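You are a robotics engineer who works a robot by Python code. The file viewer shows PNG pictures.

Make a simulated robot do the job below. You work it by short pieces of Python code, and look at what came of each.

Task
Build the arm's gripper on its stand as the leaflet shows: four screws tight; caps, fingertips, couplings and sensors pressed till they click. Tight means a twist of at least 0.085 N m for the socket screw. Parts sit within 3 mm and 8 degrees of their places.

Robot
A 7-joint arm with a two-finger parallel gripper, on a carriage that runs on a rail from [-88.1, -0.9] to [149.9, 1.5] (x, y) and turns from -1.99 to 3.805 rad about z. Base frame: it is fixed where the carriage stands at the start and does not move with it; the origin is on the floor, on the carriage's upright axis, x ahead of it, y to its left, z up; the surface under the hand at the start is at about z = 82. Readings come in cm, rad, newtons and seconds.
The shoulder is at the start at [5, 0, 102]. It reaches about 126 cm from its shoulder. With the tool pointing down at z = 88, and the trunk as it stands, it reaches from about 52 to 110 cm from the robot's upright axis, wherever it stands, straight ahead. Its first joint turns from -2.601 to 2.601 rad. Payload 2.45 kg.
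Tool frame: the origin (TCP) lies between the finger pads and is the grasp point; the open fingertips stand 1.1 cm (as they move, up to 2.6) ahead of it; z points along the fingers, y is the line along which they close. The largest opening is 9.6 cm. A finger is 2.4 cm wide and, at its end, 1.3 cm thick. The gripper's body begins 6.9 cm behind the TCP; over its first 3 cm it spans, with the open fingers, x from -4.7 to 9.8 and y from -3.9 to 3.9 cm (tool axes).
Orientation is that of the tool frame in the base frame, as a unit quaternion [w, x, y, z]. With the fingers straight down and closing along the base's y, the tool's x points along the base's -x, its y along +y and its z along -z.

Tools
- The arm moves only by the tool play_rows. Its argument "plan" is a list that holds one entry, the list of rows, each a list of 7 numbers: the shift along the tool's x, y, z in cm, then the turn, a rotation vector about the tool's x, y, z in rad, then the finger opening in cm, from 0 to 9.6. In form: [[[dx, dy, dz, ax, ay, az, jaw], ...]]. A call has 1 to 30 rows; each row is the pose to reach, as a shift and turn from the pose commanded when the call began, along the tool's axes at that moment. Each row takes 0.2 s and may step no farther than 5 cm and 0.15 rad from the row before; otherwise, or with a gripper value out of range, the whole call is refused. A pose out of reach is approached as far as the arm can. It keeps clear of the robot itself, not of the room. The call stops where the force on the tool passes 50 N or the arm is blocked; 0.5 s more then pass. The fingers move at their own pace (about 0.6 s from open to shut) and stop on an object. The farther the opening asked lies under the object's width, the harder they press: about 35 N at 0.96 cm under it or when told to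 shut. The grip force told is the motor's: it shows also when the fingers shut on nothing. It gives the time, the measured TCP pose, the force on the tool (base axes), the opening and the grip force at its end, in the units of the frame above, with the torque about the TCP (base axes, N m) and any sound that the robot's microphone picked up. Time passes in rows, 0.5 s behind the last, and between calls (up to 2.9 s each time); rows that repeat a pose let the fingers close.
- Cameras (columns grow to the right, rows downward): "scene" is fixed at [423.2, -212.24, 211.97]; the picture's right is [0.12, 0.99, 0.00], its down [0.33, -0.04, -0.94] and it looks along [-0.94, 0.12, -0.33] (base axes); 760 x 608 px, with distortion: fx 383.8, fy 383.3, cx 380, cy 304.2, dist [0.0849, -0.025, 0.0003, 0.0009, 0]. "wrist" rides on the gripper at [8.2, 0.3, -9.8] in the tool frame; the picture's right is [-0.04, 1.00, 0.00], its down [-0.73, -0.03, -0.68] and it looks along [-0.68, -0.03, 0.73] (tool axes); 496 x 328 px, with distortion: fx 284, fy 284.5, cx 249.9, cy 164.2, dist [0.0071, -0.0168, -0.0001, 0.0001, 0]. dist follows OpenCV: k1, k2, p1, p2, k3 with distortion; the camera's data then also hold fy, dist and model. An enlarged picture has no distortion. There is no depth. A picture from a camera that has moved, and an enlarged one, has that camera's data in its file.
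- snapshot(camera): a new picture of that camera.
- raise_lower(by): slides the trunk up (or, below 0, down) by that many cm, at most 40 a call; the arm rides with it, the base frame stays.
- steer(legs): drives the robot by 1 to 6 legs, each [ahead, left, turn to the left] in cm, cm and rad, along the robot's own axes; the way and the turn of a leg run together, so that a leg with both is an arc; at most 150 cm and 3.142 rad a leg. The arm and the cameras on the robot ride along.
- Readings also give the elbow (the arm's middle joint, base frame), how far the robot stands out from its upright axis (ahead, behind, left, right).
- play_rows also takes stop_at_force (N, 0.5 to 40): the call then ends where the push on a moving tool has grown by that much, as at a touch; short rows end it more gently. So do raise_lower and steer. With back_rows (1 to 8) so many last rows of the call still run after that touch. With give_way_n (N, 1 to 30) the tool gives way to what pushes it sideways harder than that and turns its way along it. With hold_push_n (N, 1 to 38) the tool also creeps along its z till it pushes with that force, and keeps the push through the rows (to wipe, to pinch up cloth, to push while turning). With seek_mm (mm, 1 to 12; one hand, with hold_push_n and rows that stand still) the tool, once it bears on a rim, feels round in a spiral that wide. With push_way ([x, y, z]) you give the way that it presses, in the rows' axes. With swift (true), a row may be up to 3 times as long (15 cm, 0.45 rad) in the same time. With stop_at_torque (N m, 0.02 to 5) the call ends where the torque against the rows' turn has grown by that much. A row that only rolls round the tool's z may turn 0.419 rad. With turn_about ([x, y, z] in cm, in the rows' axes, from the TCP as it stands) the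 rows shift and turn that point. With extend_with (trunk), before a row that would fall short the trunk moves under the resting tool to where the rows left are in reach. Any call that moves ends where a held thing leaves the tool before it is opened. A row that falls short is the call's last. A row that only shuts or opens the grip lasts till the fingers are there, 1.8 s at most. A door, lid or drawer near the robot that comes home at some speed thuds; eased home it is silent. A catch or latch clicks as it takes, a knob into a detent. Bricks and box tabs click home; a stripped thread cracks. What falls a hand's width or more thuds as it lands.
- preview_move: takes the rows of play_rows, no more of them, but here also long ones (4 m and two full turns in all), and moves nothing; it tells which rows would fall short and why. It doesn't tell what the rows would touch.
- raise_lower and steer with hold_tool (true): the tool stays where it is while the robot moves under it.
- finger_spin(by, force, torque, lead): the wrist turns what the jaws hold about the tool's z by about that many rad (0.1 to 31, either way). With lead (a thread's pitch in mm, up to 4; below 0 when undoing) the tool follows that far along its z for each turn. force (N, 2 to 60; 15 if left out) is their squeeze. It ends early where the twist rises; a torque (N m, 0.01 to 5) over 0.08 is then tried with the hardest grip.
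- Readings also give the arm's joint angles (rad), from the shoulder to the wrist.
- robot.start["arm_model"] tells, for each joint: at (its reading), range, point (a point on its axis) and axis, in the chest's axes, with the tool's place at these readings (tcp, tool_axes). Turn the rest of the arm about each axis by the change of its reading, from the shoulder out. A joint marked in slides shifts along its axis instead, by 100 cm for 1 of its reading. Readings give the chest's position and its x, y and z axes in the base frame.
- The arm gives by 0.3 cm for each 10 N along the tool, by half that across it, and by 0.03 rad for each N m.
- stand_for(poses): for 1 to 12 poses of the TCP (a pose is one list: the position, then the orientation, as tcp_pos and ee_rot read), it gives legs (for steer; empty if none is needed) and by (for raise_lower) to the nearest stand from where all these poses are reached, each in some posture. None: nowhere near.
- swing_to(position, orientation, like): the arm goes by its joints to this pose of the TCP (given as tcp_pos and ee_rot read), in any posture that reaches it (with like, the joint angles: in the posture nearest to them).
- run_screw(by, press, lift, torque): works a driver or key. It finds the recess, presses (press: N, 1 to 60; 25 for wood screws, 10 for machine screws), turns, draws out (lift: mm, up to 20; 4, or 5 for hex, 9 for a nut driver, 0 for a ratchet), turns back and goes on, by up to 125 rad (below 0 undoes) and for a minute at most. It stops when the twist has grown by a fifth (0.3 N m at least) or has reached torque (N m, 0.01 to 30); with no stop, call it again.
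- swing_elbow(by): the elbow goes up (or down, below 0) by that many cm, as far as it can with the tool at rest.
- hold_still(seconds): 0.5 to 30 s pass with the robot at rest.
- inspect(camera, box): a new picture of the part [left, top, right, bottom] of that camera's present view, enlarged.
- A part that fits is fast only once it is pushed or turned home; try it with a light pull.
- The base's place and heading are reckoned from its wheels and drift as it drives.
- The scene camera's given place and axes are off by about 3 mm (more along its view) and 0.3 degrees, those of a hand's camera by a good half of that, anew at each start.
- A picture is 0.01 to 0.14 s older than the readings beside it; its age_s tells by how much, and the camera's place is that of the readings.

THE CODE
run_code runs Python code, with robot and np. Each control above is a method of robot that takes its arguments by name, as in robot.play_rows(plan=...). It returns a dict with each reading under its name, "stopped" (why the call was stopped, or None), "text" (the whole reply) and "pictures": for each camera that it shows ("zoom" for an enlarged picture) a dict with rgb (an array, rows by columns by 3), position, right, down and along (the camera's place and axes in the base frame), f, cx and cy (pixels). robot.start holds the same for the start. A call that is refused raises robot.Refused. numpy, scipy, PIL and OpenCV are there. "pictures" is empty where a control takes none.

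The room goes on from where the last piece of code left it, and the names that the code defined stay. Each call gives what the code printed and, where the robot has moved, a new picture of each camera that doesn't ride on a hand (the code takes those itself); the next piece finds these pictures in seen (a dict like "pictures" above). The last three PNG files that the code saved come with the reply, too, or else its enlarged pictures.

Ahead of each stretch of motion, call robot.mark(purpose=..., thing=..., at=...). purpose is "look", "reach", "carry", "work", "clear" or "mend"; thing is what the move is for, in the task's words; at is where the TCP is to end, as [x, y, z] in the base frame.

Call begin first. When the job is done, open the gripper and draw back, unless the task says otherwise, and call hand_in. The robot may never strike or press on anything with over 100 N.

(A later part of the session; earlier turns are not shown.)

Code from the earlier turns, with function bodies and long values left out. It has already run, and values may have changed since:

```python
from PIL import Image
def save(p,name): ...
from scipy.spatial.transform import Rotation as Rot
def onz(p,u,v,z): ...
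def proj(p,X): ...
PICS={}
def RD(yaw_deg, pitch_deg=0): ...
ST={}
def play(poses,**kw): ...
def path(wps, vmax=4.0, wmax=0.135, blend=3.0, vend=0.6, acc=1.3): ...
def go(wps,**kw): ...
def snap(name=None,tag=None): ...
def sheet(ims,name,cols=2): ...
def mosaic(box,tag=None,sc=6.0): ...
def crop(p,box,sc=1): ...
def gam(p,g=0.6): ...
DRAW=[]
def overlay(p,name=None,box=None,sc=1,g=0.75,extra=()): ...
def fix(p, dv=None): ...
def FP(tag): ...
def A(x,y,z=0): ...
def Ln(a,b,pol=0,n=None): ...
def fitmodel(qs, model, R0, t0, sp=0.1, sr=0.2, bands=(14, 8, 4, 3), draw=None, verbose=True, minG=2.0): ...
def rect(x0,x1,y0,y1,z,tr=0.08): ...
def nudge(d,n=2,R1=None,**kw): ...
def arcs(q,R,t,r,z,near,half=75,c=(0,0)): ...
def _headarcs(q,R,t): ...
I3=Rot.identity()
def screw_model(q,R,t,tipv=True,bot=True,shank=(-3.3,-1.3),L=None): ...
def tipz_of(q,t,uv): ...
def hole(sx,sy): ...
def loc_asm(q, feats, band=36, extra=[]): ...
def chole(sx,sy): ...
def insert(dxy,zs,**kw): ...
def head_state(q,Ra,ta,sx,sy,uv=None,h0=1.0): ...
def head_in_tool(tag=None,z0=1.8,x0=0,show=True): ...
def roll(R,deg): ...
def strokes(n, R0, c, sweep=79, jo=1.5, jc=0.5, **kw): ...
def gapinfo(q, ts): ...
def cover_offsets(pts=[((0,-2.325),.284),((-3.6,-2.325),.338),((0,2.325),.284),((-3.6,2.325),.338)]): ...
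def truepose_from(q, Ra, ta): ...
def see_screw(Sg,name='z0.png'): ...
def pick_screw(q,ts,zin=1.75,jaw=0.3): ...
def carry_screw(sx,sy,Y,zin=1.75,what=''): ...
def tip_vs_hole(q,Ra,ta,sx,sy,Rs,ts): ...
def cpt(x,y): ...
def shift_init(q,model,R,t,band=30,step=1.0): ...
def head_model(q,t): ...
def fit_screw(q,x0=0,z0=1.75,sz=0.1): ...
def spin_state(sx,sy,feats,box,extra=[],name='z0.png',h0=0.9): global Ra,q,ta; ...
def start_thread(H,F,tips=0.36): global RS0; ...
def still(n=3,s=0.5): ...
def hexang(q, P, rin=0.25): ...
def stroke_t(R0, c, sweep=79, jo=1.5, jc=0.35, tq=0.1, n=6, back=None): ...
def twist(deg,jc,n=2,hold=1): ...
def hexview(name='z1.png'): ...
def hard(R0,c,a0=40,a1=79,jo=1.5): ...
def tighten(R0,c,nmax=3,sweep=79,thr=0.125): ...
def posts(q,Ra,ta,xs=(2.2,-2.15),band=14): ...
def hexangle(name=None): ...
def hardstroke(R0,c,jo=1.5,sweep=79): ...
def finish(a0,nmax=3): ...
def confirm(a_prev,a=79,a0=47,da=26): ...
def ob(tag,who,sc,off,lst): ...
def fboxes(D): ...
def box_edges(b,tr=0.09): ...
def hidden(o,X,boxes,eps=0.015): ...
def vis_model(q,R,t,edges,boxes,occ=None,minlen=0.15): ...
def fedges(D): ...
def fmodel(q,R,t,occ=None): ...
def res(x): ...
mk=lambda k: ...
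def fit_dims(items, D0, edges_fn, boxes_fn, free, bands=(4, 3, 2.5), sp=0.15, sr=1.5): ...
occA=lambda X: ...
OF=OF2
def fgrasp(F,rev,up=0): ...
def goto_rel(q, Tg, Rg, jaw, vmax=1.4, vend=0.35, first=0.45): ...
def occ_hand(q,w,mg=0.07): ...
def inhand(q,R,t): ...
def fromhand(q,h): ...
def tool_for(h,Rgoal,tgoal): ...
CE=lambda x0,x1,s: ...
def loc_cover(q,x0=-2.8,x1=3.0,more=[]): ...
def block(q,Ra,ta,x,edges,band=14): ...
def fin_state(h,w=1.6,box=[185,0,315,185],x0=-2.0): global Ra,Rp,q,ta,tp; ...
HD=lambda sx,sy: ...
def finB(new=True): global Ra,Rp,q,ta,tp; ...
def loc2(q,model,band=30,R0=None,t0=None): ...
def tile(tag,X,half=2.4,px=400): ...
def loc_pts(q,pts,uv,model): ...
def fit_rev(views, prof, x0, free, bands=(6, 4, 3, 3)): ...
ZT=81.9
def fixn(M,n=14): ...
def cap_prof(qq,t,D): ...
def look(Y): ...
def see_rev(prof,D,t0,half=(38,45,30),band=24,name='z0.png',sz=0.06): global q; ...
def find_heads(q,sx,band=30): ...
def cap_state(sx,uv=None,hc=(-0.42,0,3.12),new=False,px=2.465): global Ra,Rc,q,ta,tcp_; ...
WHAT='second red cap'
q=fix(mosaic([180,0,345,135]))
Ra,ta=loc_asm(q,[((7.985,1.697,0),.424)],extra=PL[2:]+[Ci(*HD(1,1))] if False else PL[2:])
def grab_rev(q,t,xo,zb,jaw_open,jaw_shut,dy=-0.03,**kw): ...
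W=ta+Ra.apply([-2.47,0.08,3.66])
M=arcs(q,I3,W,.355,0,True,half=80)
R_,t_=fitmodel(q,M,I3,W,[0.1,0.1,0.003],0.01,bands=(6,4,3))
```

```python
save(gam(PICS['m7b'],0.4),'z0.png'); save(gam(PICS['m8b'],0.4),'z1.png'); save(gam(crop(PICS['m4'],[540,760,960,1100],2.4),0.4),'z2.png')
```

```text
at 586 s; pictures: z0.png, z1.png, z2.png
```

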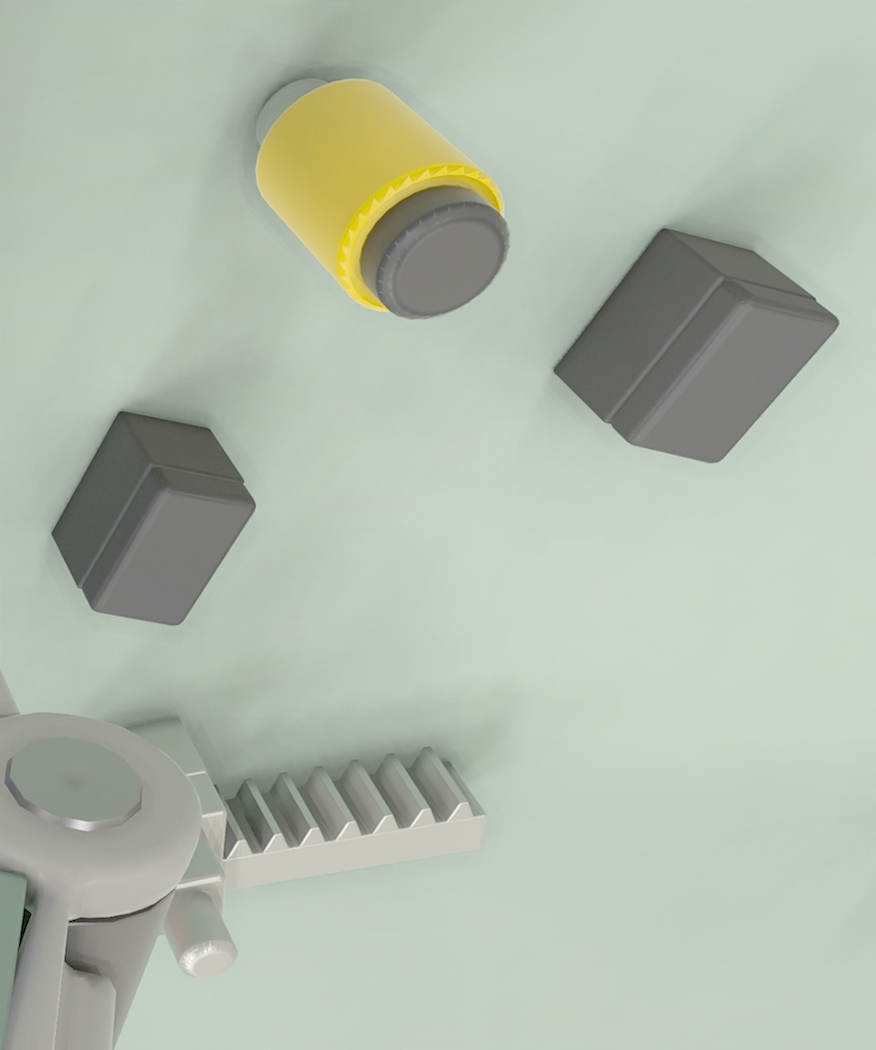

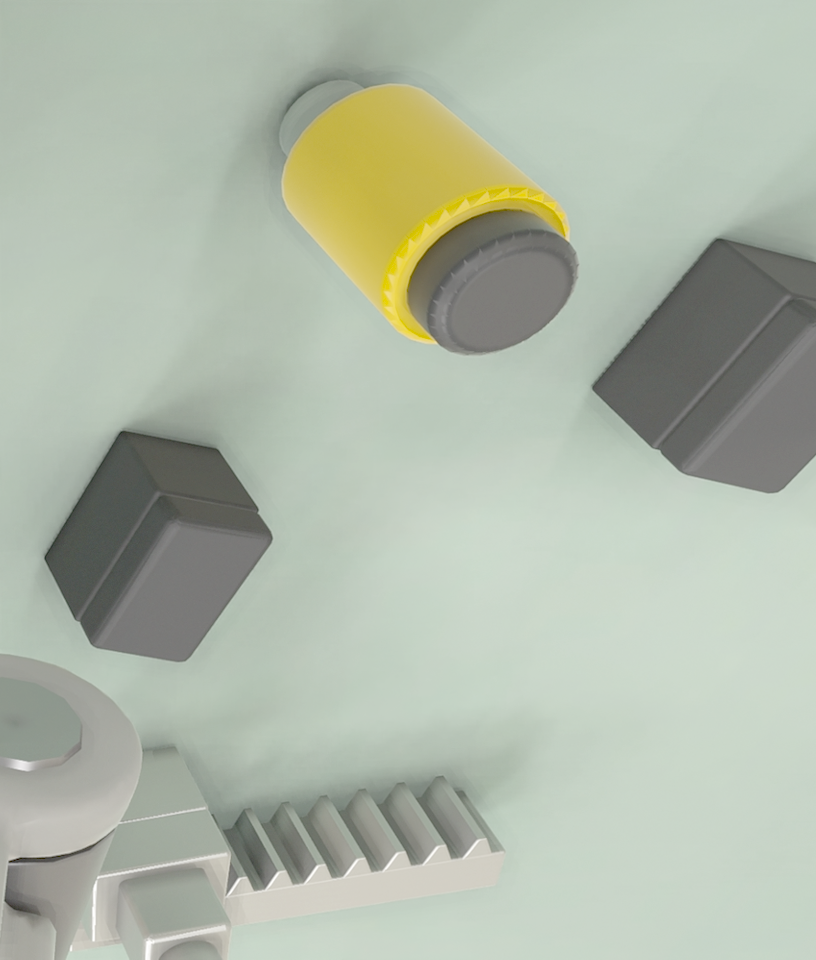

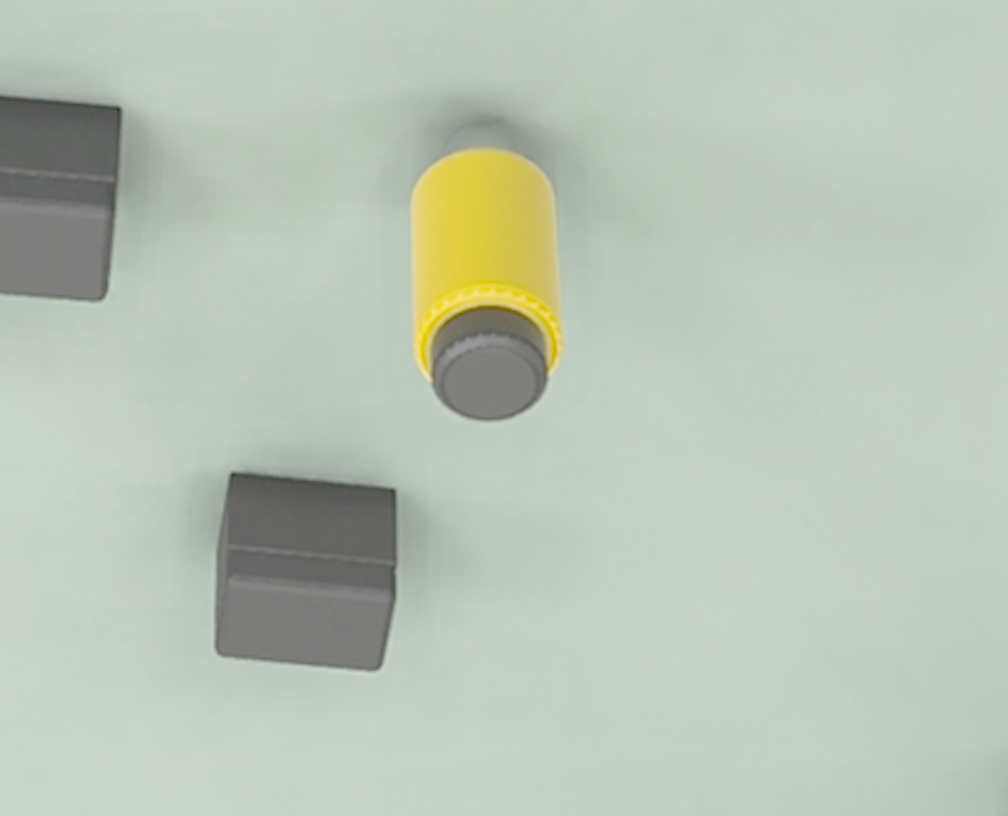

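```python
q7=FP('m7b'); q8=FP('m8b'); q4=FP('m4'); TP={}
for n_,(a,b,c) in dict(t1=((665,228),(553,371),(753,250)),t2=((121,411),(51,534),(209,429))).items():
    Pa,Pb,Pc=[onz(q7,*u,ZT) for u in(a,b,c)]; L=Pb-Pa; S=Pc-Pa; print(n_,Pa+(L+S)/2,np.linalg.norm(L),np.linalg.norm(S),np.degrees(np.arctan2(L[1],L[0])),np.degrees(np.arctan2(S[1],S[0])))
    TP[n_]=(Rot.from_euler('z',np.arctan2(L[1],L[0])-np.pi/2),Pa+(L+S)/2)
def tboxes(D): return [(-D['a'],D['a'],-D['b'],D['b'],0,D['h'])]
def tedges(D):
    a,b,h,hs,e=D['a'],D['b'],D['h'],D['hs'],D['e']
    E=rect(-a,a,-b,b,0,0.06)+rect(-a,a,-b,b,hs,0.08)+rect(-a+e,a-e,-b+e,b-e,h-e,0.12)
    return E+[Ln([x*(a-0.008),y*(b-0.008),0.06],[x*(a-0.008),y*(b-0.008),hs-0.05]) for x in(-1,1) for y in(-1,1)]
def tb2(D): return [(-D['a']+0.03,D['a']-0.03,-D['b']+0.03,D['b']-0.03,0,D['h']-0.05)]
TD=dict(a=0.58,b=0.85,h=1.65,hs=1.17,e=0.025)
g7,g8,g4=gam(q7,0.5),gam(q8,0.5),gam(q4,0.5)
for g_ in(g7,g8,g4): g_.pop('_sm',None)
items=[(g7,*TP['t1'],None),(g7,*TP['t2'],None),(g8,*TP['t2'],None),(g4,*TP['t1'],None),(g4,*TP['t2'],None)]
TD,PS=fit_dims(items,TD,tedges,tb2,['a','b','h','hs'],bands=(9,6,4,3,3),sp=0.04,sr=0.5); print({k:round(float(v),3) for k,v in TD.items()})
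def tmodel(q,R,t,occ=None): return vis_model(q,R,t,tedges(TD),tb2(TD),occ)
DRAW.clear(); ims=[]
for (qq,_,_,occ),(R,t) in zip(items,PS):
    print(t,np.degrees(R.as_euler('xyz')))
    for e in tmodel(qq,R,t): DRAW.append((qq,proj(qq,R.apply([e[1],e[2]])+t),None))
    uv=proj(qq,t+[0,0,.8])[0].astype(int); hp=int(1.8*qq['f']/((t-qq['position'])@qq['along'])); ims.append(overlay(qq,box=[uv[0]-hp,uv[1]-hp,uv[0]+hp,uv[1]+hp],sc=220/hp,g=1))
sheet(ims,'z0.png',cols=3)
```

```text
t1 [88.938 84.032 81.9  ] 1.7698895837746278 1.1173289691199353 -15.946124666012436 75.29686523642572
t2 [91.013 78.727 81.9  ] 1.7634948918739854 1.1376536936883457 -14.256515618755891 76.11376407277625
{'a': 0.586, 'b': 0.895, 'h': 1.662, 'hs': 1.21, 'e': 0.025}
[88.942 84.033 81.896] [  -0.106    0.186 -105.397]
[91.021 78.736 81.879] [   0.111   -0.108 -103.978]
[91.046 78.704 81.862] [   0.27    -0.046 -103.935]
[88.934 84.033 81.908] [  -0.14     0.398 -105.388]
[90.988 78.71  81.921] [   0.002    0.31  -103.771]
at 586 s; pictures: z0.png
```

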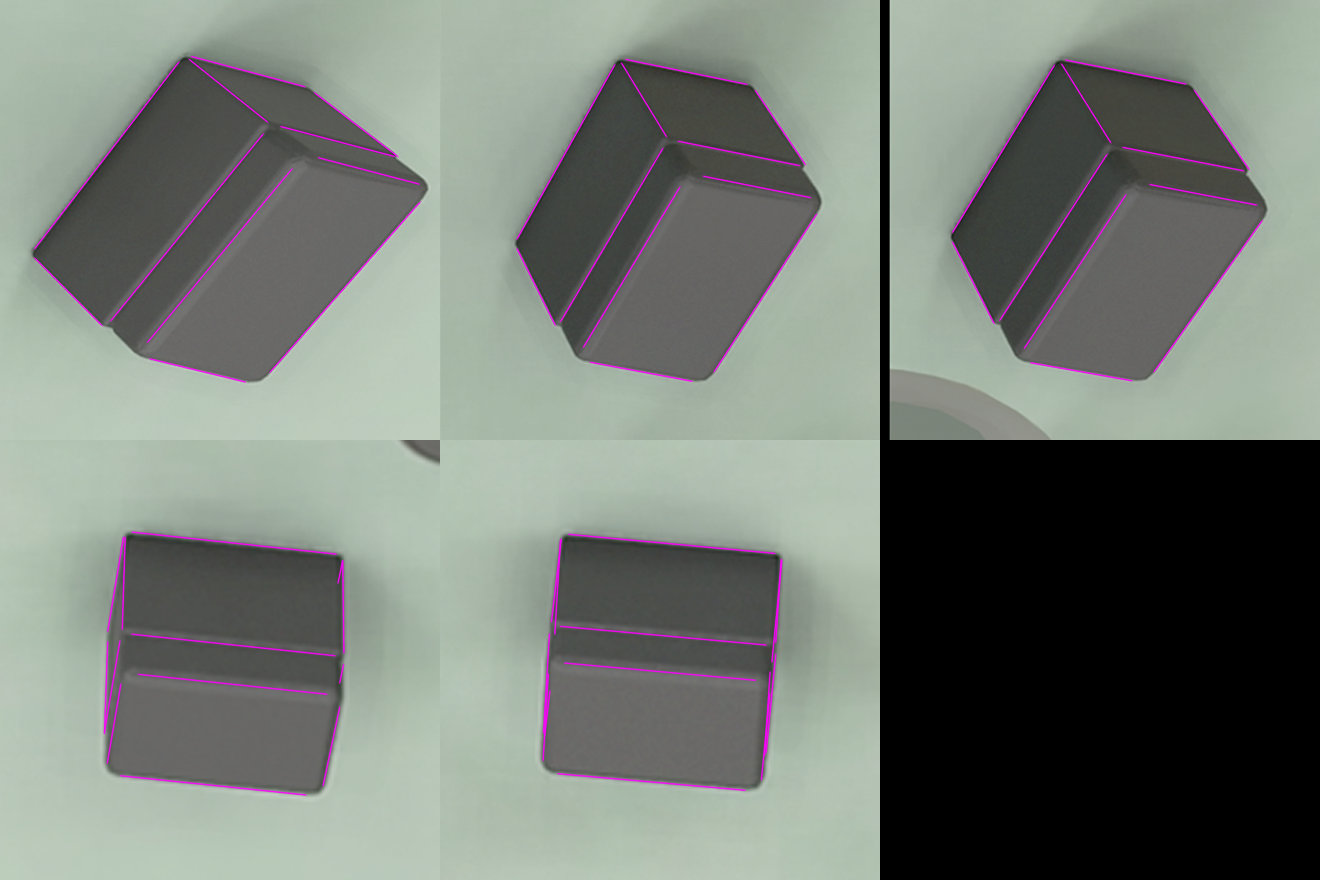

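```python
TP={'t1':(Rot.from_euler('z',74.6,degrees=True),np.array([88.94,84.03,ZT])),'t2':(Rot.from_euler('z',256.1,degrees=True),np.array([91.01,78.72,ZT]))}
print([ (j['range']) for j in robot.start['arm_model']['joints']] if 'joints' in robot.start['arm_model'] else robot.start['arm_model'])
c=ST['cp'].copy()+[0,0,0.42]; R0=ST['cR']; robot.mark(purpose='clear',thing=WHAT,at=list(c+[0,0,2.4]))
play([(c,R0,0.3),(c,R0,2.4)])
WHAT='first black fingertip'; Rb,tb=TP['t1']; RG=Rb*RD(0); G=tb+[0,0,3.07]
robot.mark(purpose='reach',thing=WHAT,at=list(G))
ps=path([(c+[-0.5,0,2.6],R0,2.4),(c+[-0.6,5.0,3.4],RD(14),2.6),(G+[0,-0.3,7.5],RG,2.7),(G+[0,0,2.4],RG,2.7)],blend=1.2,wmax=0.145)
print(len(ps)); r=play(ps)
def see_tip(Rb,tb,name='z0.png'):
    global q
    p=fix(snap()); uv=proj(p,tb+[0,0,0.8])[0]; q=gam(fix(mosaic([uv[0]-39,uv[1]-26,uv[0]+39,uv[1]+26])),0.5); DRAW.clear()
    t1=shift_init(q,tmodel(q,Rb,tb),Rb,tb,band=26); R,t=fitmodel(q,tmodel(q,Rb,t1),Rb,t1,[0.2,0.2,0.08],[0.15,0.15,1.0],bands=(5,3,3))
    print('in tool',q['tR'].inv().apply(t-q['tp']),np.degrees((q['tR'].inv()*R*RD(0)).as_rotvec())); overlay(q,name,sc=1.6,g=1); return R,t
Rf,tf=see_tip(Rb,tb); p=snap(); Image.fromarray(p['rgb']).resize((992,656),Image.LANCZOS).save('z1.png')
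```

```text
{'at': [-1.49941, 2.00818, 0.20979, 0.16458, 0.0, -2.00818, 1.49941], 'range': [[-2.56563, 2.56563], [0.66323, 2.40855], [0.0, 0.29671], [0.0, 0.29671], [-2.86234, 2.86234], [-2.00713, 2.00713], [-3.00197, 3.00197]], 'point': [[5.0, 0.0, -13.0], [5.0, 0.0, 0.0], [8.55, 49.68, 23.29], [9.74, 66.36, 31.11], [9.74, 66.36, 31.11], [10.38, 75.39, 35.35], [10.38, 75.39, 28.85]], 'axis': [[0.0, 0.0, -1.0], [0.9975, -0.0712, 0.0], [0.0645, 0.9035, 0.4236], [0.0645, 0.9035, 0.4236], [0.0645, 0.9035, 0.4236], [0.9975, -0.0713, 0.0001], [0.0001, 0.0001, -1.0]], 'slides': [False, False, True, True, False, False, False], 'tcp': [10.39, 75.39, 13.69], 'tool_axes': [[-1.0, -0.0001, -0.0001], [-0.0001, 1.0, 0.0001], [0.0001, 0.0001, -1.0]]}
t=587.0 p=[84.61, 69.81, 93.82] yaw=0.57 z=(0.002,0.000) F=[-0.1, 1.0, 0.1] T=[0.01, 0.02, -0.01] w=2.38 g=0.1 q=[-1.133, 1.597, 0.105, 0.105, -0.002, -1.599, 1.62] stopped=None
   >> joints allow a turn about the tool's z of: [1.396, -4.538]
14
t=590.3 p=[89.07, 83.87, 87.28] yaw=74.63 z=(-0.002,0.003) F=[0.6, -0.2, 0.0] T=[0.02, 0.0, 0.0] w=2.56 g=0.0 q=[-1.068, 1.511, 0.173, 0.173, 0.002, -1.508, 0.26] stopped=None
   >> joints allow a turn about the tool's z of: [2.618, -3.142]
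fit t [88.932 83.985 81.978] d [-0.017 -0.042  0.078] rot [ 0.009 -0.001  0.804] sd [0.004 0.012 0.023] [0.115 0.129 0.213] med 0.57 inl 0.74
in tool [-0.138  0.086  5.427] [ 0.157  0.17  -0.663]
at 590 s; pictures: scene, z0.png, z1.png
```

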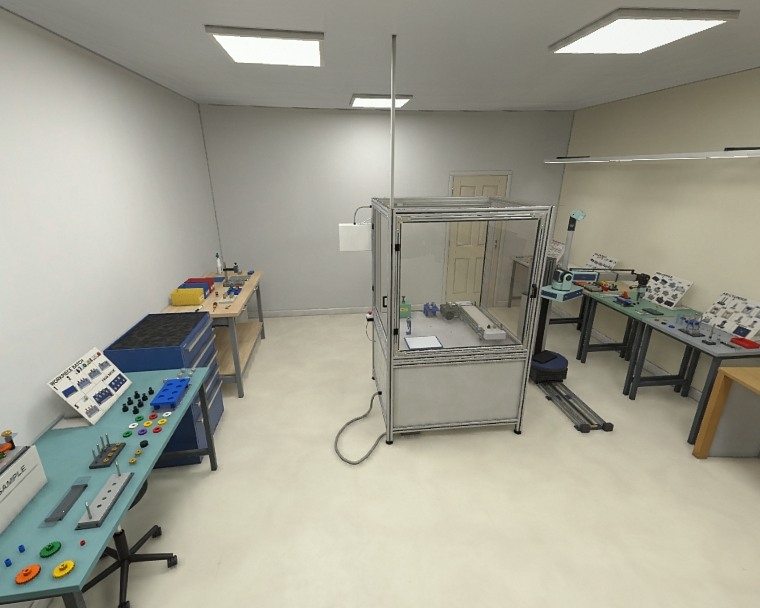

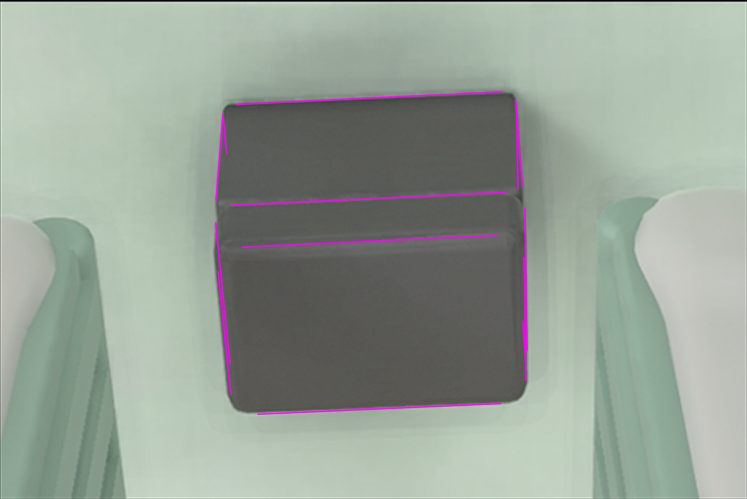

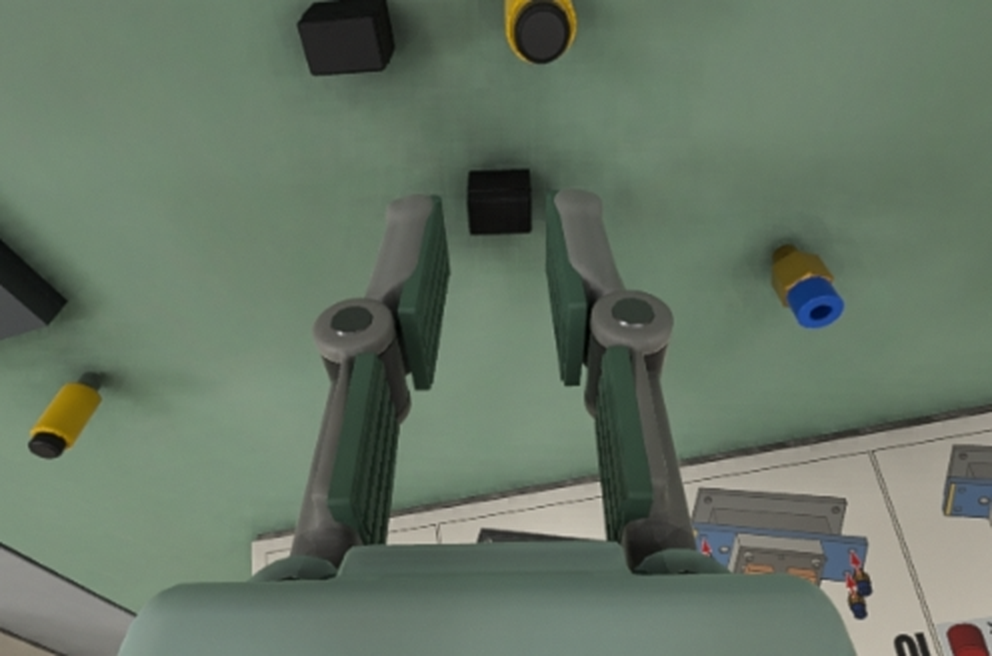

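```python
mosaic([370,112,440,170],tag='m64'); mosaic([5,178,65,236],tag='m65'); mosaic([235,0,305,45],tag='m66')
def grab_box(q,R,t,zb,jo,js):
    ps,T,R1=goto_rel(q,t+[0,-0.03,zb],R*RD(0),jo,vmax=1.3,vend=0.3)
    return play(ps+[(T,R1,jo-0.05),(T,R1,js)])
r=grab_box(q,Rot.from_euler('z',Rf.as_euler('xyz')[2]),tf,3.05,2.6,0.5)
if 1.55<r['gripper_width']<1.95:
    Rt=RD(180.5); T=A(-1.16,0.1,8.6)+[0,0,3.1]; p0=ST['cp'].copy(); R0=ST['cR']; j=ST['jaw']
    robot.mark(purpose='carry',thing=WHAT,at=list(T+[0,0,-1.5]))
    r=go([(p0+[0,0,6],R0,j),(np.r_[p0[0]-0.8,p0[1]-3,T[2]+1.2],RD(130),j),(T+[0,0.5,1.7],Rt,j),(T,Rt,j)],blend=2.0,wmax=0.145)
    q=gam(fix(mosaic([180,0,320,165])),0.7); DRAW.clear(); overlay(q,'z0.png',g=1,sc=1.2)
```

```text
t=592.1 p=[89.11, 84.04, 85.05] yaw=75.21 z=(0.010,0.000) F=[-0.1, -0.6, -0.3] T=[-0.01, 0.0, -0.01] w=1.81 g=34.4 q=[-1.072, 1.484, 0.175, 0.175, -0.007, -1.482, 0.255] stopped=None
   >> mean force: [0.18, 0.17, 0.03] | joints allow a turn about the tool's z of: [2.618, -3.142]
t=596.3 p=[86.57, 69.79, 98.51] yaw=-179.54 z=(-0.004,-0.000) F=[-0.4, -0.4, 0.7] T=[-0.02, -0.04, -0.01] w=1.81 g=34.7 q=[-1.103, 1.667, 0.105, 0.105, 0.002, -1.665, -1.55] stopped=None
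   >> joints allow a turn about the tool's z of: [4.538, -1.396]
at 596 s; pictures: scene, z0.png
```

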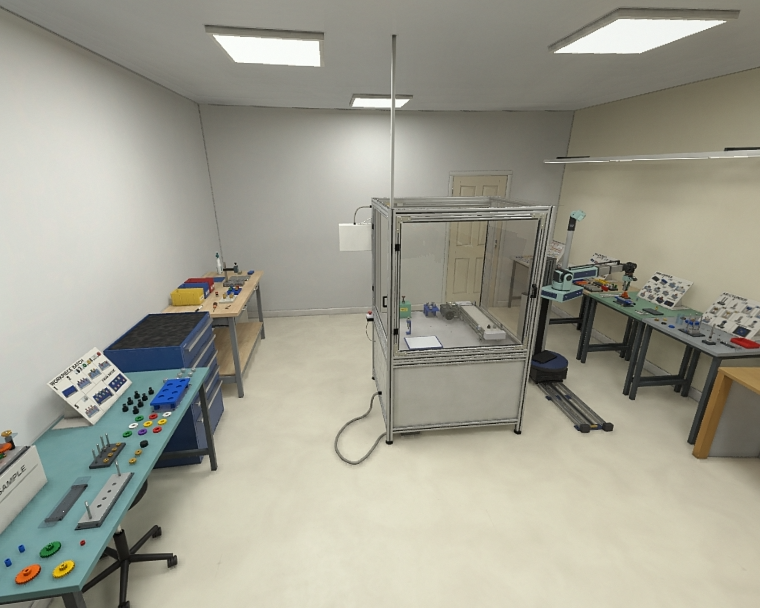

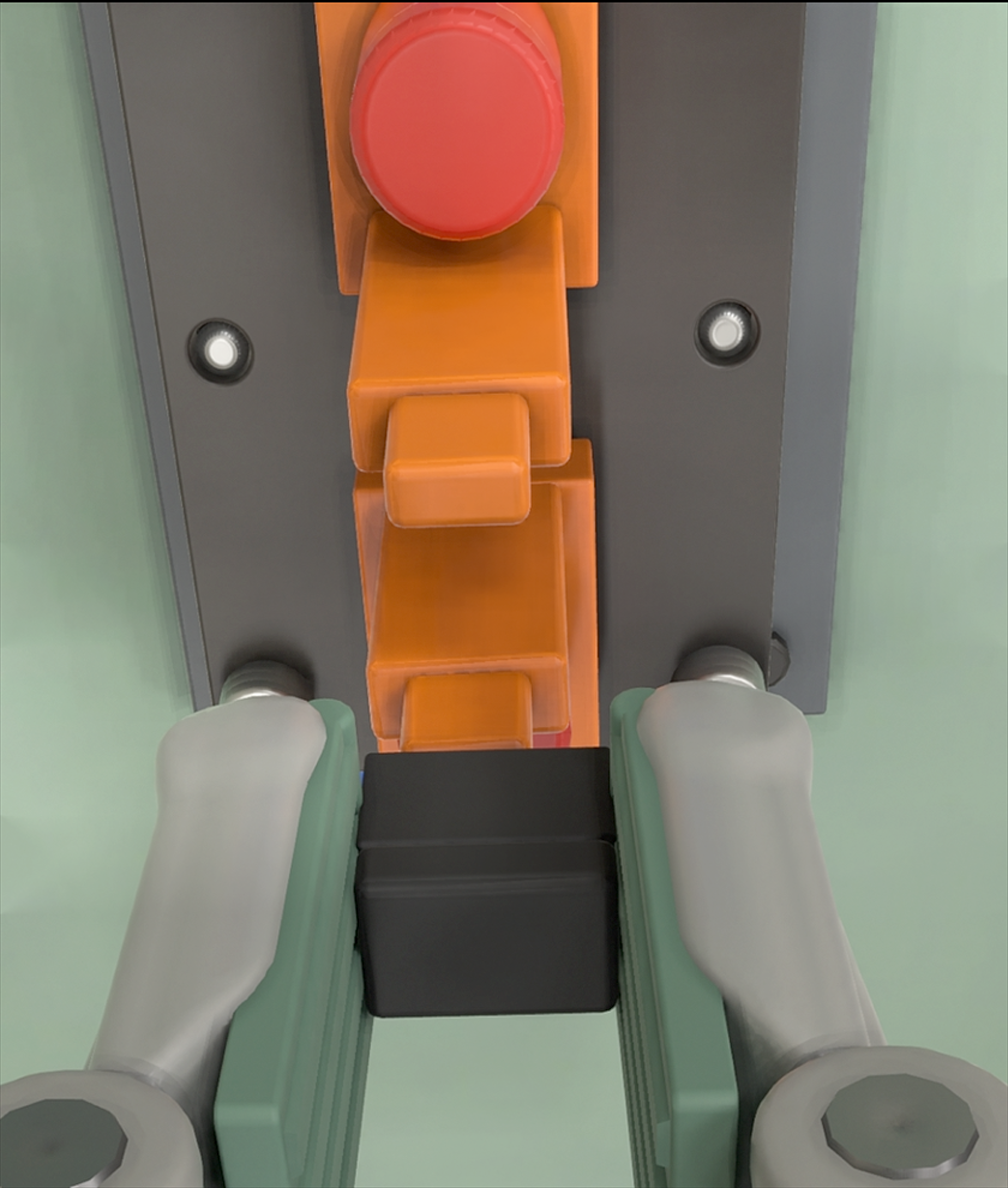

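```python
def occ_boxes(q,R,t,boxes,eps=-0.04):
    o=R.inv().apply(q['position']-t); return lambda X:hidden(o,R.inv().apply(X-t),boxes,eps)
def tip_state(sx,new=False,hz=3.08,other_tip=False,box=[180,0,320,165],fx=(2.52,2.53)):
    global q,Ra,ta,Rt_,tt_,Fs
    if new: q=gam(fix(mosaic(box)),0.7)
    DRAW.clear(); Ra,ta=loc_cover(q,x0=-0.8,x1=2.6)
    oc=occ_hand(q,1.8); R0_=q['tR']*RD(0).inv(); t0=q['tp']+q['tR'].apply([0,0,hz])
    M=tmodel(q,R0_,t0,oc); t1=shift_init(q,M,R0_,t0,band=22); Rt_,tt_=fitmodel(q,tmodel(q,R0_,t1,oc),R0_,t1,[0.1,0.1,0.04],[0.4,0.6,1.0],bands=(4,3,3),verbose=False)
    print('tip in tool',q['tR'].inv().apply(tt_-q['tp']),'in asm',Ra.inv().apply(tt_-ta),np.degrees((Ra.inv()*Rt_).as_euler('xyz')))
    ot=occ_boxes(q,Rt_,tt_,tboxes(TD)); Fs={}; prev=[]
    for s_,x_ in((1,fx[0]),(-1,-fx[1])):
        Rg=Ra*Rot.from_euler('z',180 if s_>0 else 0,degrees=True); tg=ta+Ra.apply([x_,0.02,2.70]); cb=occ_boxes(q,Rg,tg,[(-.75,.75,-.75,.75,0.95,2.5)]+([(0.8,1.97,-.9,.9,4.35,6.05)] if (other_tip and s_!=sx) else []))
        occ=lambda X:oc(X)|ot(X)|cb(X)|(prev[0](X) if prev else False)
        M=fmodel(q,Rg,tg,occ)
        if len(M)<4: continue
        Rg,tg=fitmodel(q,M,Rg,shift_init(q,M,Rg,tg,band=14),[0.1,0.1,0.02],[0.8,2.0,1.5],bands=(8,5,3,3),verbose=False); prev=[occ_boxes(q,Rg,tg,fboxes(OF))]; Fs[s_]=(Rg,tg)
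        print('finger',s_,Ra.inv().apply(tg-ta),np.degrees((Ra.inv()*Rg).as_euler('xyz')),'tongue top',Ra.inv().apply(tg+Rg.apply([1.375,0,OF['h2']])-ta))
    overlay(q,'z0.png',g=1,sc=1.2)
tip_state(-1)
```

```text
shifts [(-3.0, -7.0, 2.5), (-9.0, -11.0, 2.4)]
fit t [87.803 69.83  86.882] d [-0.072 -0.    -0.139] rot [-0.008  0.014 -0.028] sd [0.007 0.004 0.012] [0.096 0.099 0.061] med 0.26 inl 0.81
asm shift [0.09  0.054 0.025]
tip in tool [-0.027 -0.02   3.126] in asm [-1.207 -0.096  8.556] [ -0.084   0.19  179.852]
finger 1 [2.537 0.015 2.738] [  -0.068    0.632 -179.654] tongue top [ 1.102 -0.     8.136]
finger -1 [-2.481  0.034  2.699] [-0.076  0.037  0.631] tongue top [-1.103  0.056  8.112]
at 596 s; pictures: z0.png
```

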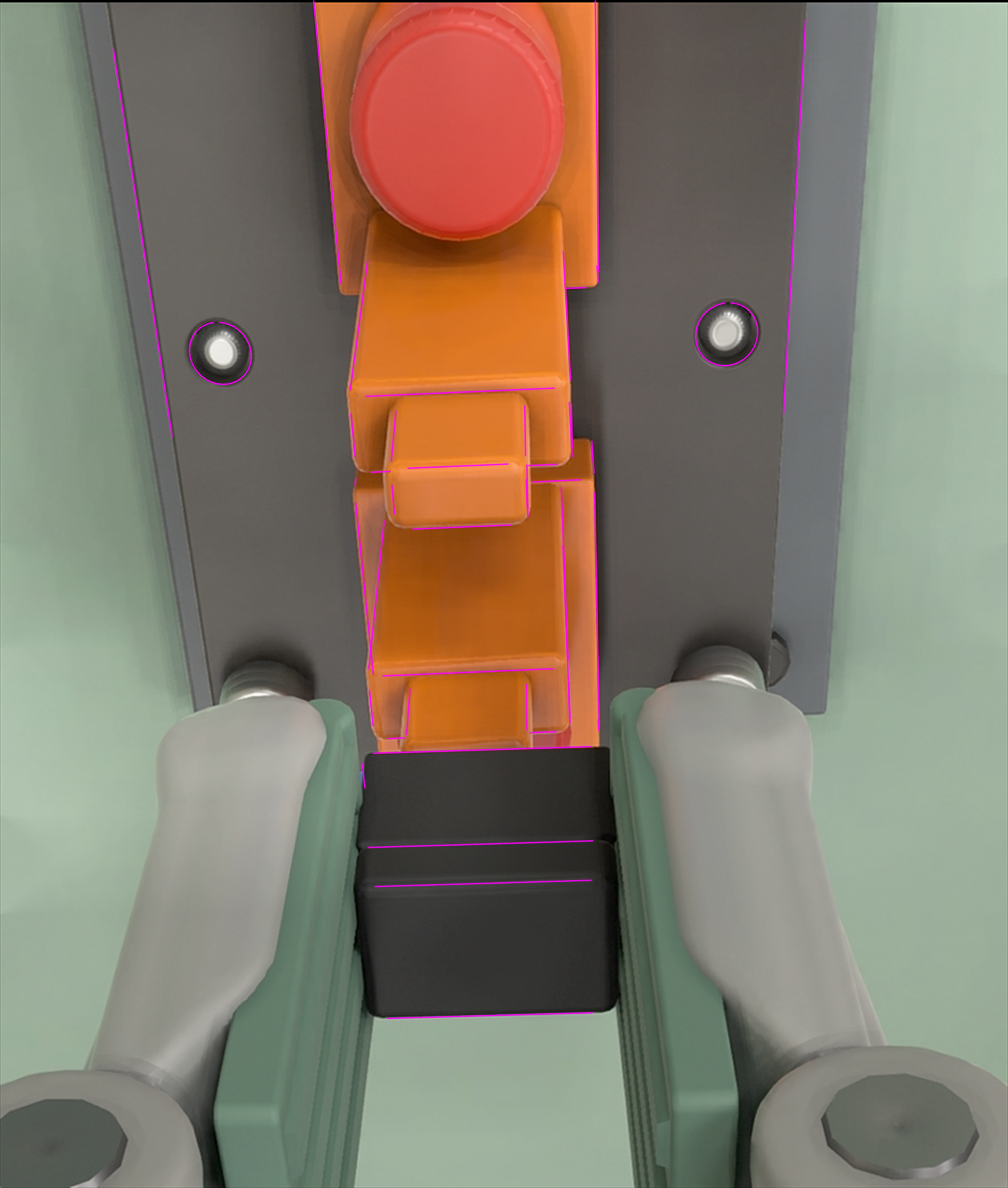

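```python
r=nudge([0.11,0.15,-0.22],n=2,R1=Rot.from_euler('z',0.6,degrees=True)*ST['cR']); tip_state(-1,new=True,hz=3.12,fx=(2.53,2.49))
```

```text
t=597.2 p=[86.64, 69.82, 98.4] yaw=-179.08 z=(-0.000,0.002) F=[0.2, -0.1, -0.2] T=[-0.03, -0.01, -0.04] w=1.81 g=34.7 q=[-1.101, 1.663, 0.105, 0.105, 0.002, -1.662, -1.56] stopped=None
   >> joints allow a turn about the tool's z of: [4.538, -1.396]
shifts [(-4.0, -1.0, 2.5), (-10.0, -3.0, 2.4)]
fit t [87.749 69.85  86.936] d [-0.072  0.005 -0.138] rot [-0.004  0.013 -0.064] sd [0.007 0.004 0.012] [0.095 0.099 0.061] med 0.27 inl 0.82
asm shift [0.036 0.074 0.079]
tip in tool [-0.039 -0.057  3.144] in asm [-1.074  0.049  8.293] [   0.148    0.255 -179.532]
finger 1 [2.535 0.012 2.735] [  -0.197    0.629 -179.68 ] tongue top [ 1.101 -0.015  8.133]
finger -1 [-2.504  0.061  2.706] [ 0.183  0.423 -0.216] tongue top [-1.089  0.039  8.109]
at 597 s; pictures: scene, z0.png
```

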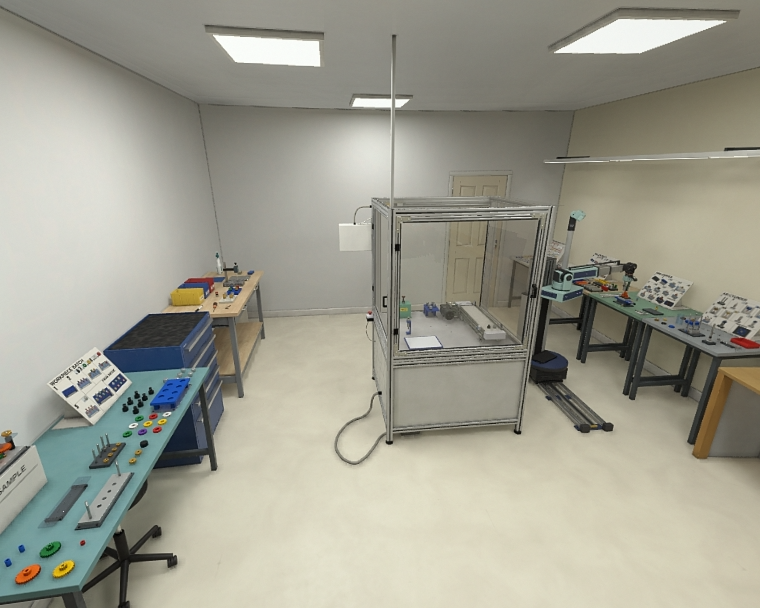

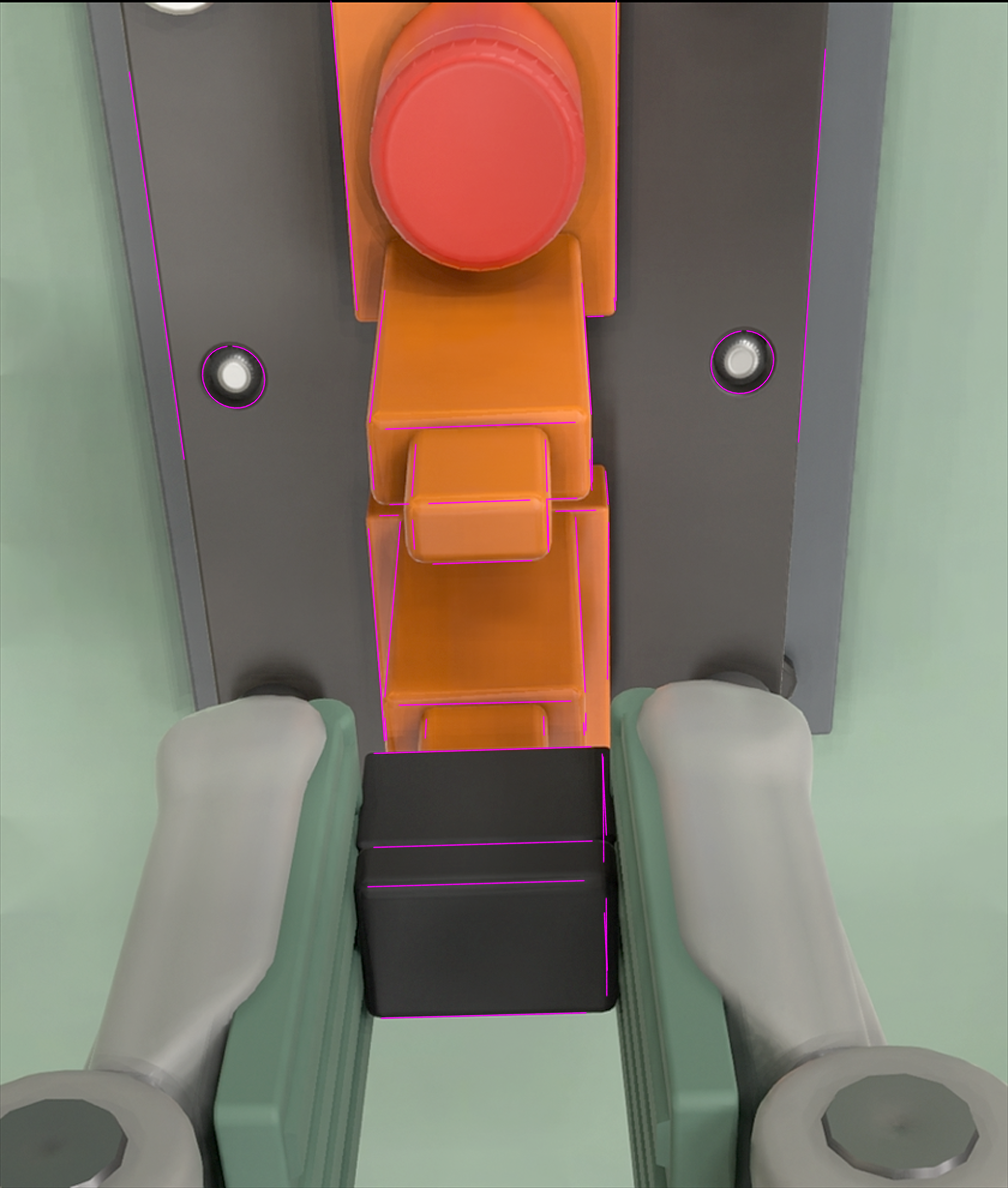

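```python
robot.mark(purpose='work',thing=WHAT,at=list(ST['cp']+[0,0,-1.24]))
r=insert([0,0.0],[0.07,0.17,0.29,0.43,0.6,0.78,0.96,1.12,1.27,1.41,1.54,1.66],stop_at_force=14)
tip_state(-1,new=True,hz=3.12,fx=(2.53,2.49))
```

```text
t=599.8 p=[86.65, 69.85, 97.09] yaw=-179.08 z=(0.002,0.004) F=[0.3, 1.4, 8.7] T=[0.05, -0.01, -0.03] w=1.81 g=34.9 q=[-1.103, 1.644, 0.105, 0.105, 0.0, -1.641, -1.559] stopped=None
   >> joints allow a turn about the tool's z of: [4.538, -1.396] | heard: snap
shifts [(-2.0, -3.0, 2.5), (-10.0, -5.0, 2.4)]
fit t [87.795 69.834 86.994] d [-0.068  0.004 -0.121] rot [-0.007  0.012 -0.057] sd [0.007 0.004 0.01 ] [0.094 0.098 0.057] med 0.27 inl 0.84
asm shift [0.083 0.058 0.137]
tip in tool [-0.037 -0.063  3.141] in asm [-1.115  0.067  7.064] [   0.008    0.269 -179.47 ]
finger 1 [2.543 0.009 2.747] [  -0.127    0.695 -179.832] tongue top [ 1.103 -0.007  8.144]
finger -1 [-2.556  0.043  2.712] [ 0.342 -0.386 -0.634] tongue top [-1.218 -0.004  8.134]
at 600 s; pictures: scene, z0.png
```

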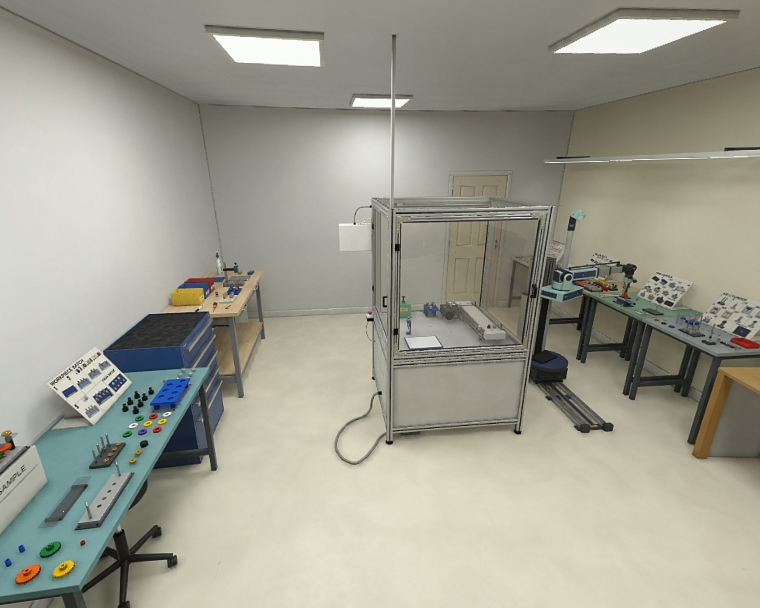

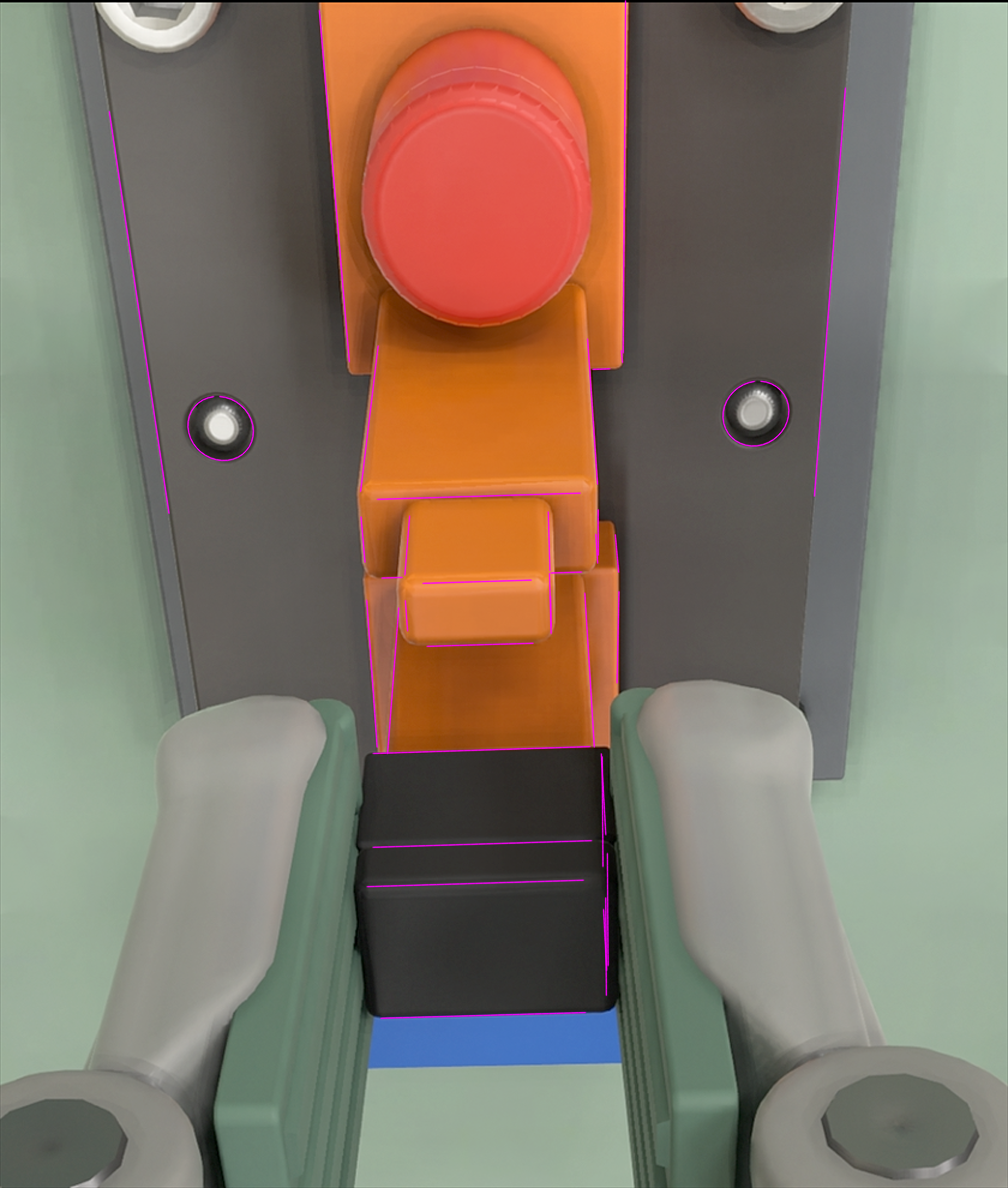

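```python
c=ST['cp'].copy()+[0,0,0.32]; R0=ST['cR']; robot.mark(purpose='clear',thing=WHAT,at=list(c+[0,0,2.6]))
play([(c,R0,0.5),(c,R0,2.6)])
WHAT='second black fingertip'; Rb,tb=TP['t2']; RG=Rb*RD(0); G=tb+[0,0,3.07]
robot.mark(purpose='reach',thing=WHAT,at=list(G))
ps=path([(c+[0,0,3.0],R0,2.6),(G+[-0.8,-1.5,14.0],RD(232),2.6),(G+[0,0,7],RG,2.6),(G+[0,0,2.6],RG,2.6)],blend=1.2,wmax=0.145)
print(len(ps)); r=play(ps)
Rf,tf=see_tip(Rb,tb); p=snap(); Image.fromarray(p['rgb']).resize((992,656),Image.LANCZOS).save('z1.png')
```

```text
t=600.7 p=[86.59, 69.7, 97.05] yaw=-178.85 z=(-0.002,0.004) F=[0.4, -0.6, -0.4] T=[-0.01, -0.03, 0.03] w=2.61 g=0.1 q=[-1.101, 1.644, 0.103, 0.103, 0.002, -1.641, -1.566] stopped=None
   >> joints allow a turn about the tool's z of: [4.538, -1.396]
14
t=604.0 p=[90.95, 78.46, 87.49] yaw=-104.06 z=(-0.003,0.000) F=[-0.6, 0.4, -0.5] T=[-0.01, 0.0, 0.0] w=2.61 g=0.2 q=[-1.042, 1.51, 0.147, 0.147, 0.0, -1.508, -2.932] stopped=None
   >> joints allow a turn about the tool's z of: [5.934, 0.0]
fit t [91.073 78.807 82.042] d [0.006 0.07  0.142] rot [-0.096 -0.065  0.651] sd [0.004 0.011 0.022] [0.121 0.126 0.186] med 0.42 inl 0.69
in tool [ 0.36  -0.088  5.55 ] [-0.166 -0.067 -0.696]
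at 604 s; pictures: scene, z0.png, z1.png
```

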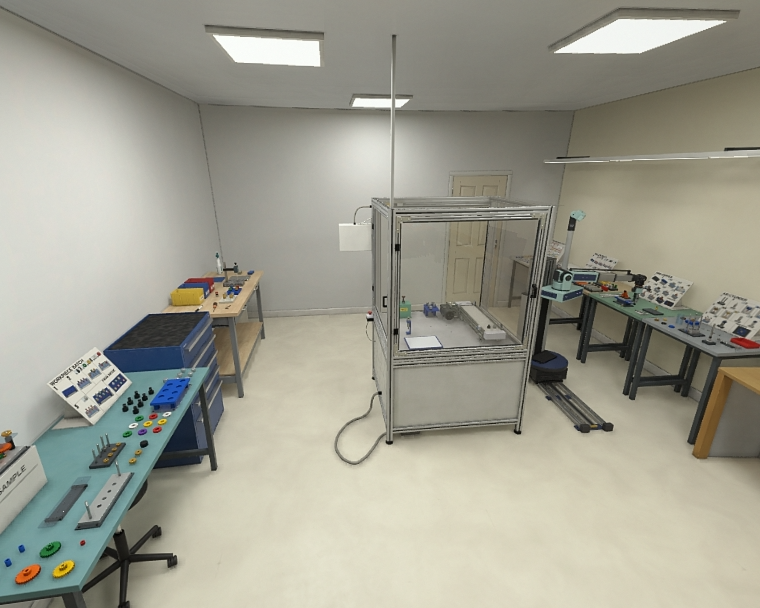

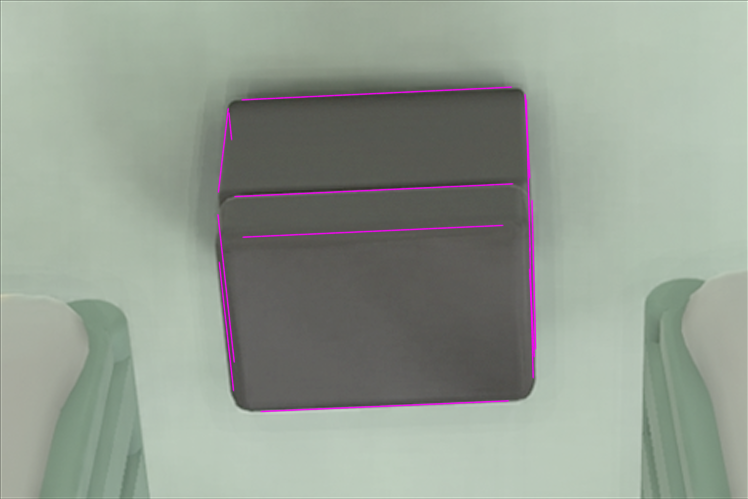

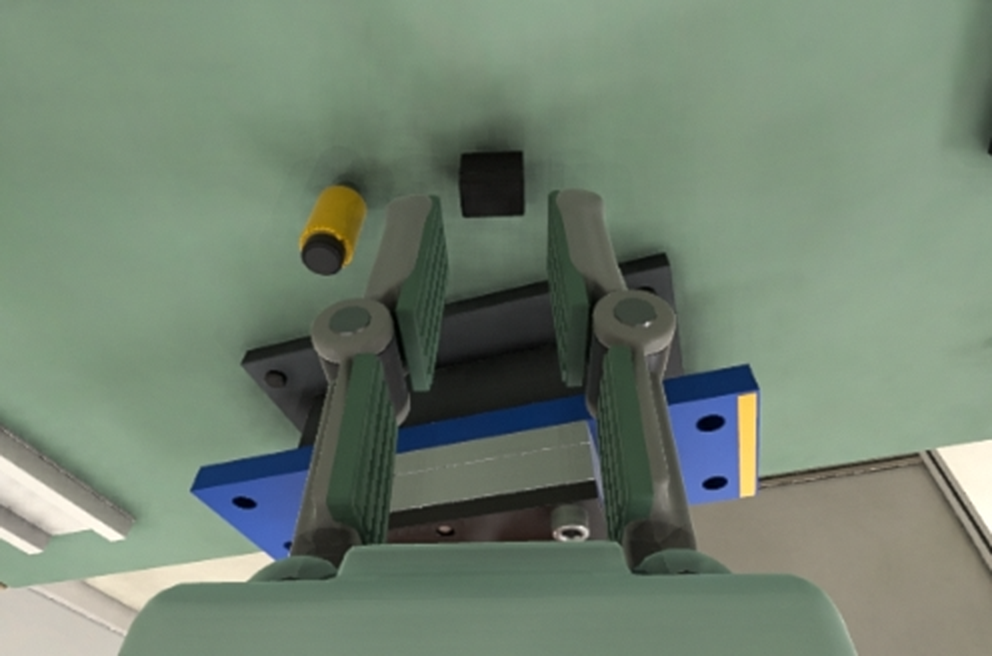

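```python
mosaic([135,80,195,142],tag='m67')
r=grab_box(q,Rot.from_euler('z',Rf.as_euler('xyz')[2]),tf,3.07,2.5,0.5)
if 1.55<r['gripper_width']<1.95:
    Rt=RD(180.7); T=A(1.1,0.1,8.5)+[0,0,3.1]; p0=ST['cp'].copy(); R0=ST['cR']; j=ST['jaw']
    robot.mark(purpose='carry',thing=WHAT,at=list(T+[0,0,-1.45]))
    r=go([(p0+[0.1,0,6],R0,j),(np.r_[p0[0],p0[1]-1.5,T[2]+1.6],RD(220),j),(T+[0.2,0.4,1.8],Rt,j),(T,Rt,j)],blend=2.0,wmax=0.145)
    q=gam(fix(mosaic([180,0,320,165])),0.7); DRAW.clear(); overlay(q,'z0.png',g=1,sc=1.2)
```

```text
t=605.8 p=[91.04, 79.08, 84.99] yaw=-103.24 z=(-0.001,0.002) F=[0.0, -0.3, 0.2] T=[-0.01, 0.01, -0.02] w=1.81 g=34.6 q=[-1.042, 1.477, 0.15, 0.15, 0.0, -1.477, -2.944] stopped=None
   >> mean force: [0.04, 0.24, -0.05] | joints allow a turn about the tool's z of: [5.934, 0.0]
t=609.2 p=[88.8, 69.77, 98.39] yaw=-179.43 z=(-0.000,0.002) F=[0.0, 0.1, 0.2] T=[0.01, 0.03, 0.01] w=1.81 g=34.3 q=[-1.072, 1.665, 0.103, 0.103, 0.0, -1.663, -1.587] stopped=None
   >> joints allow a turn about the tool's z of: [4.538, -1.396]
at 609 s; pictures: scene, z0.png
```

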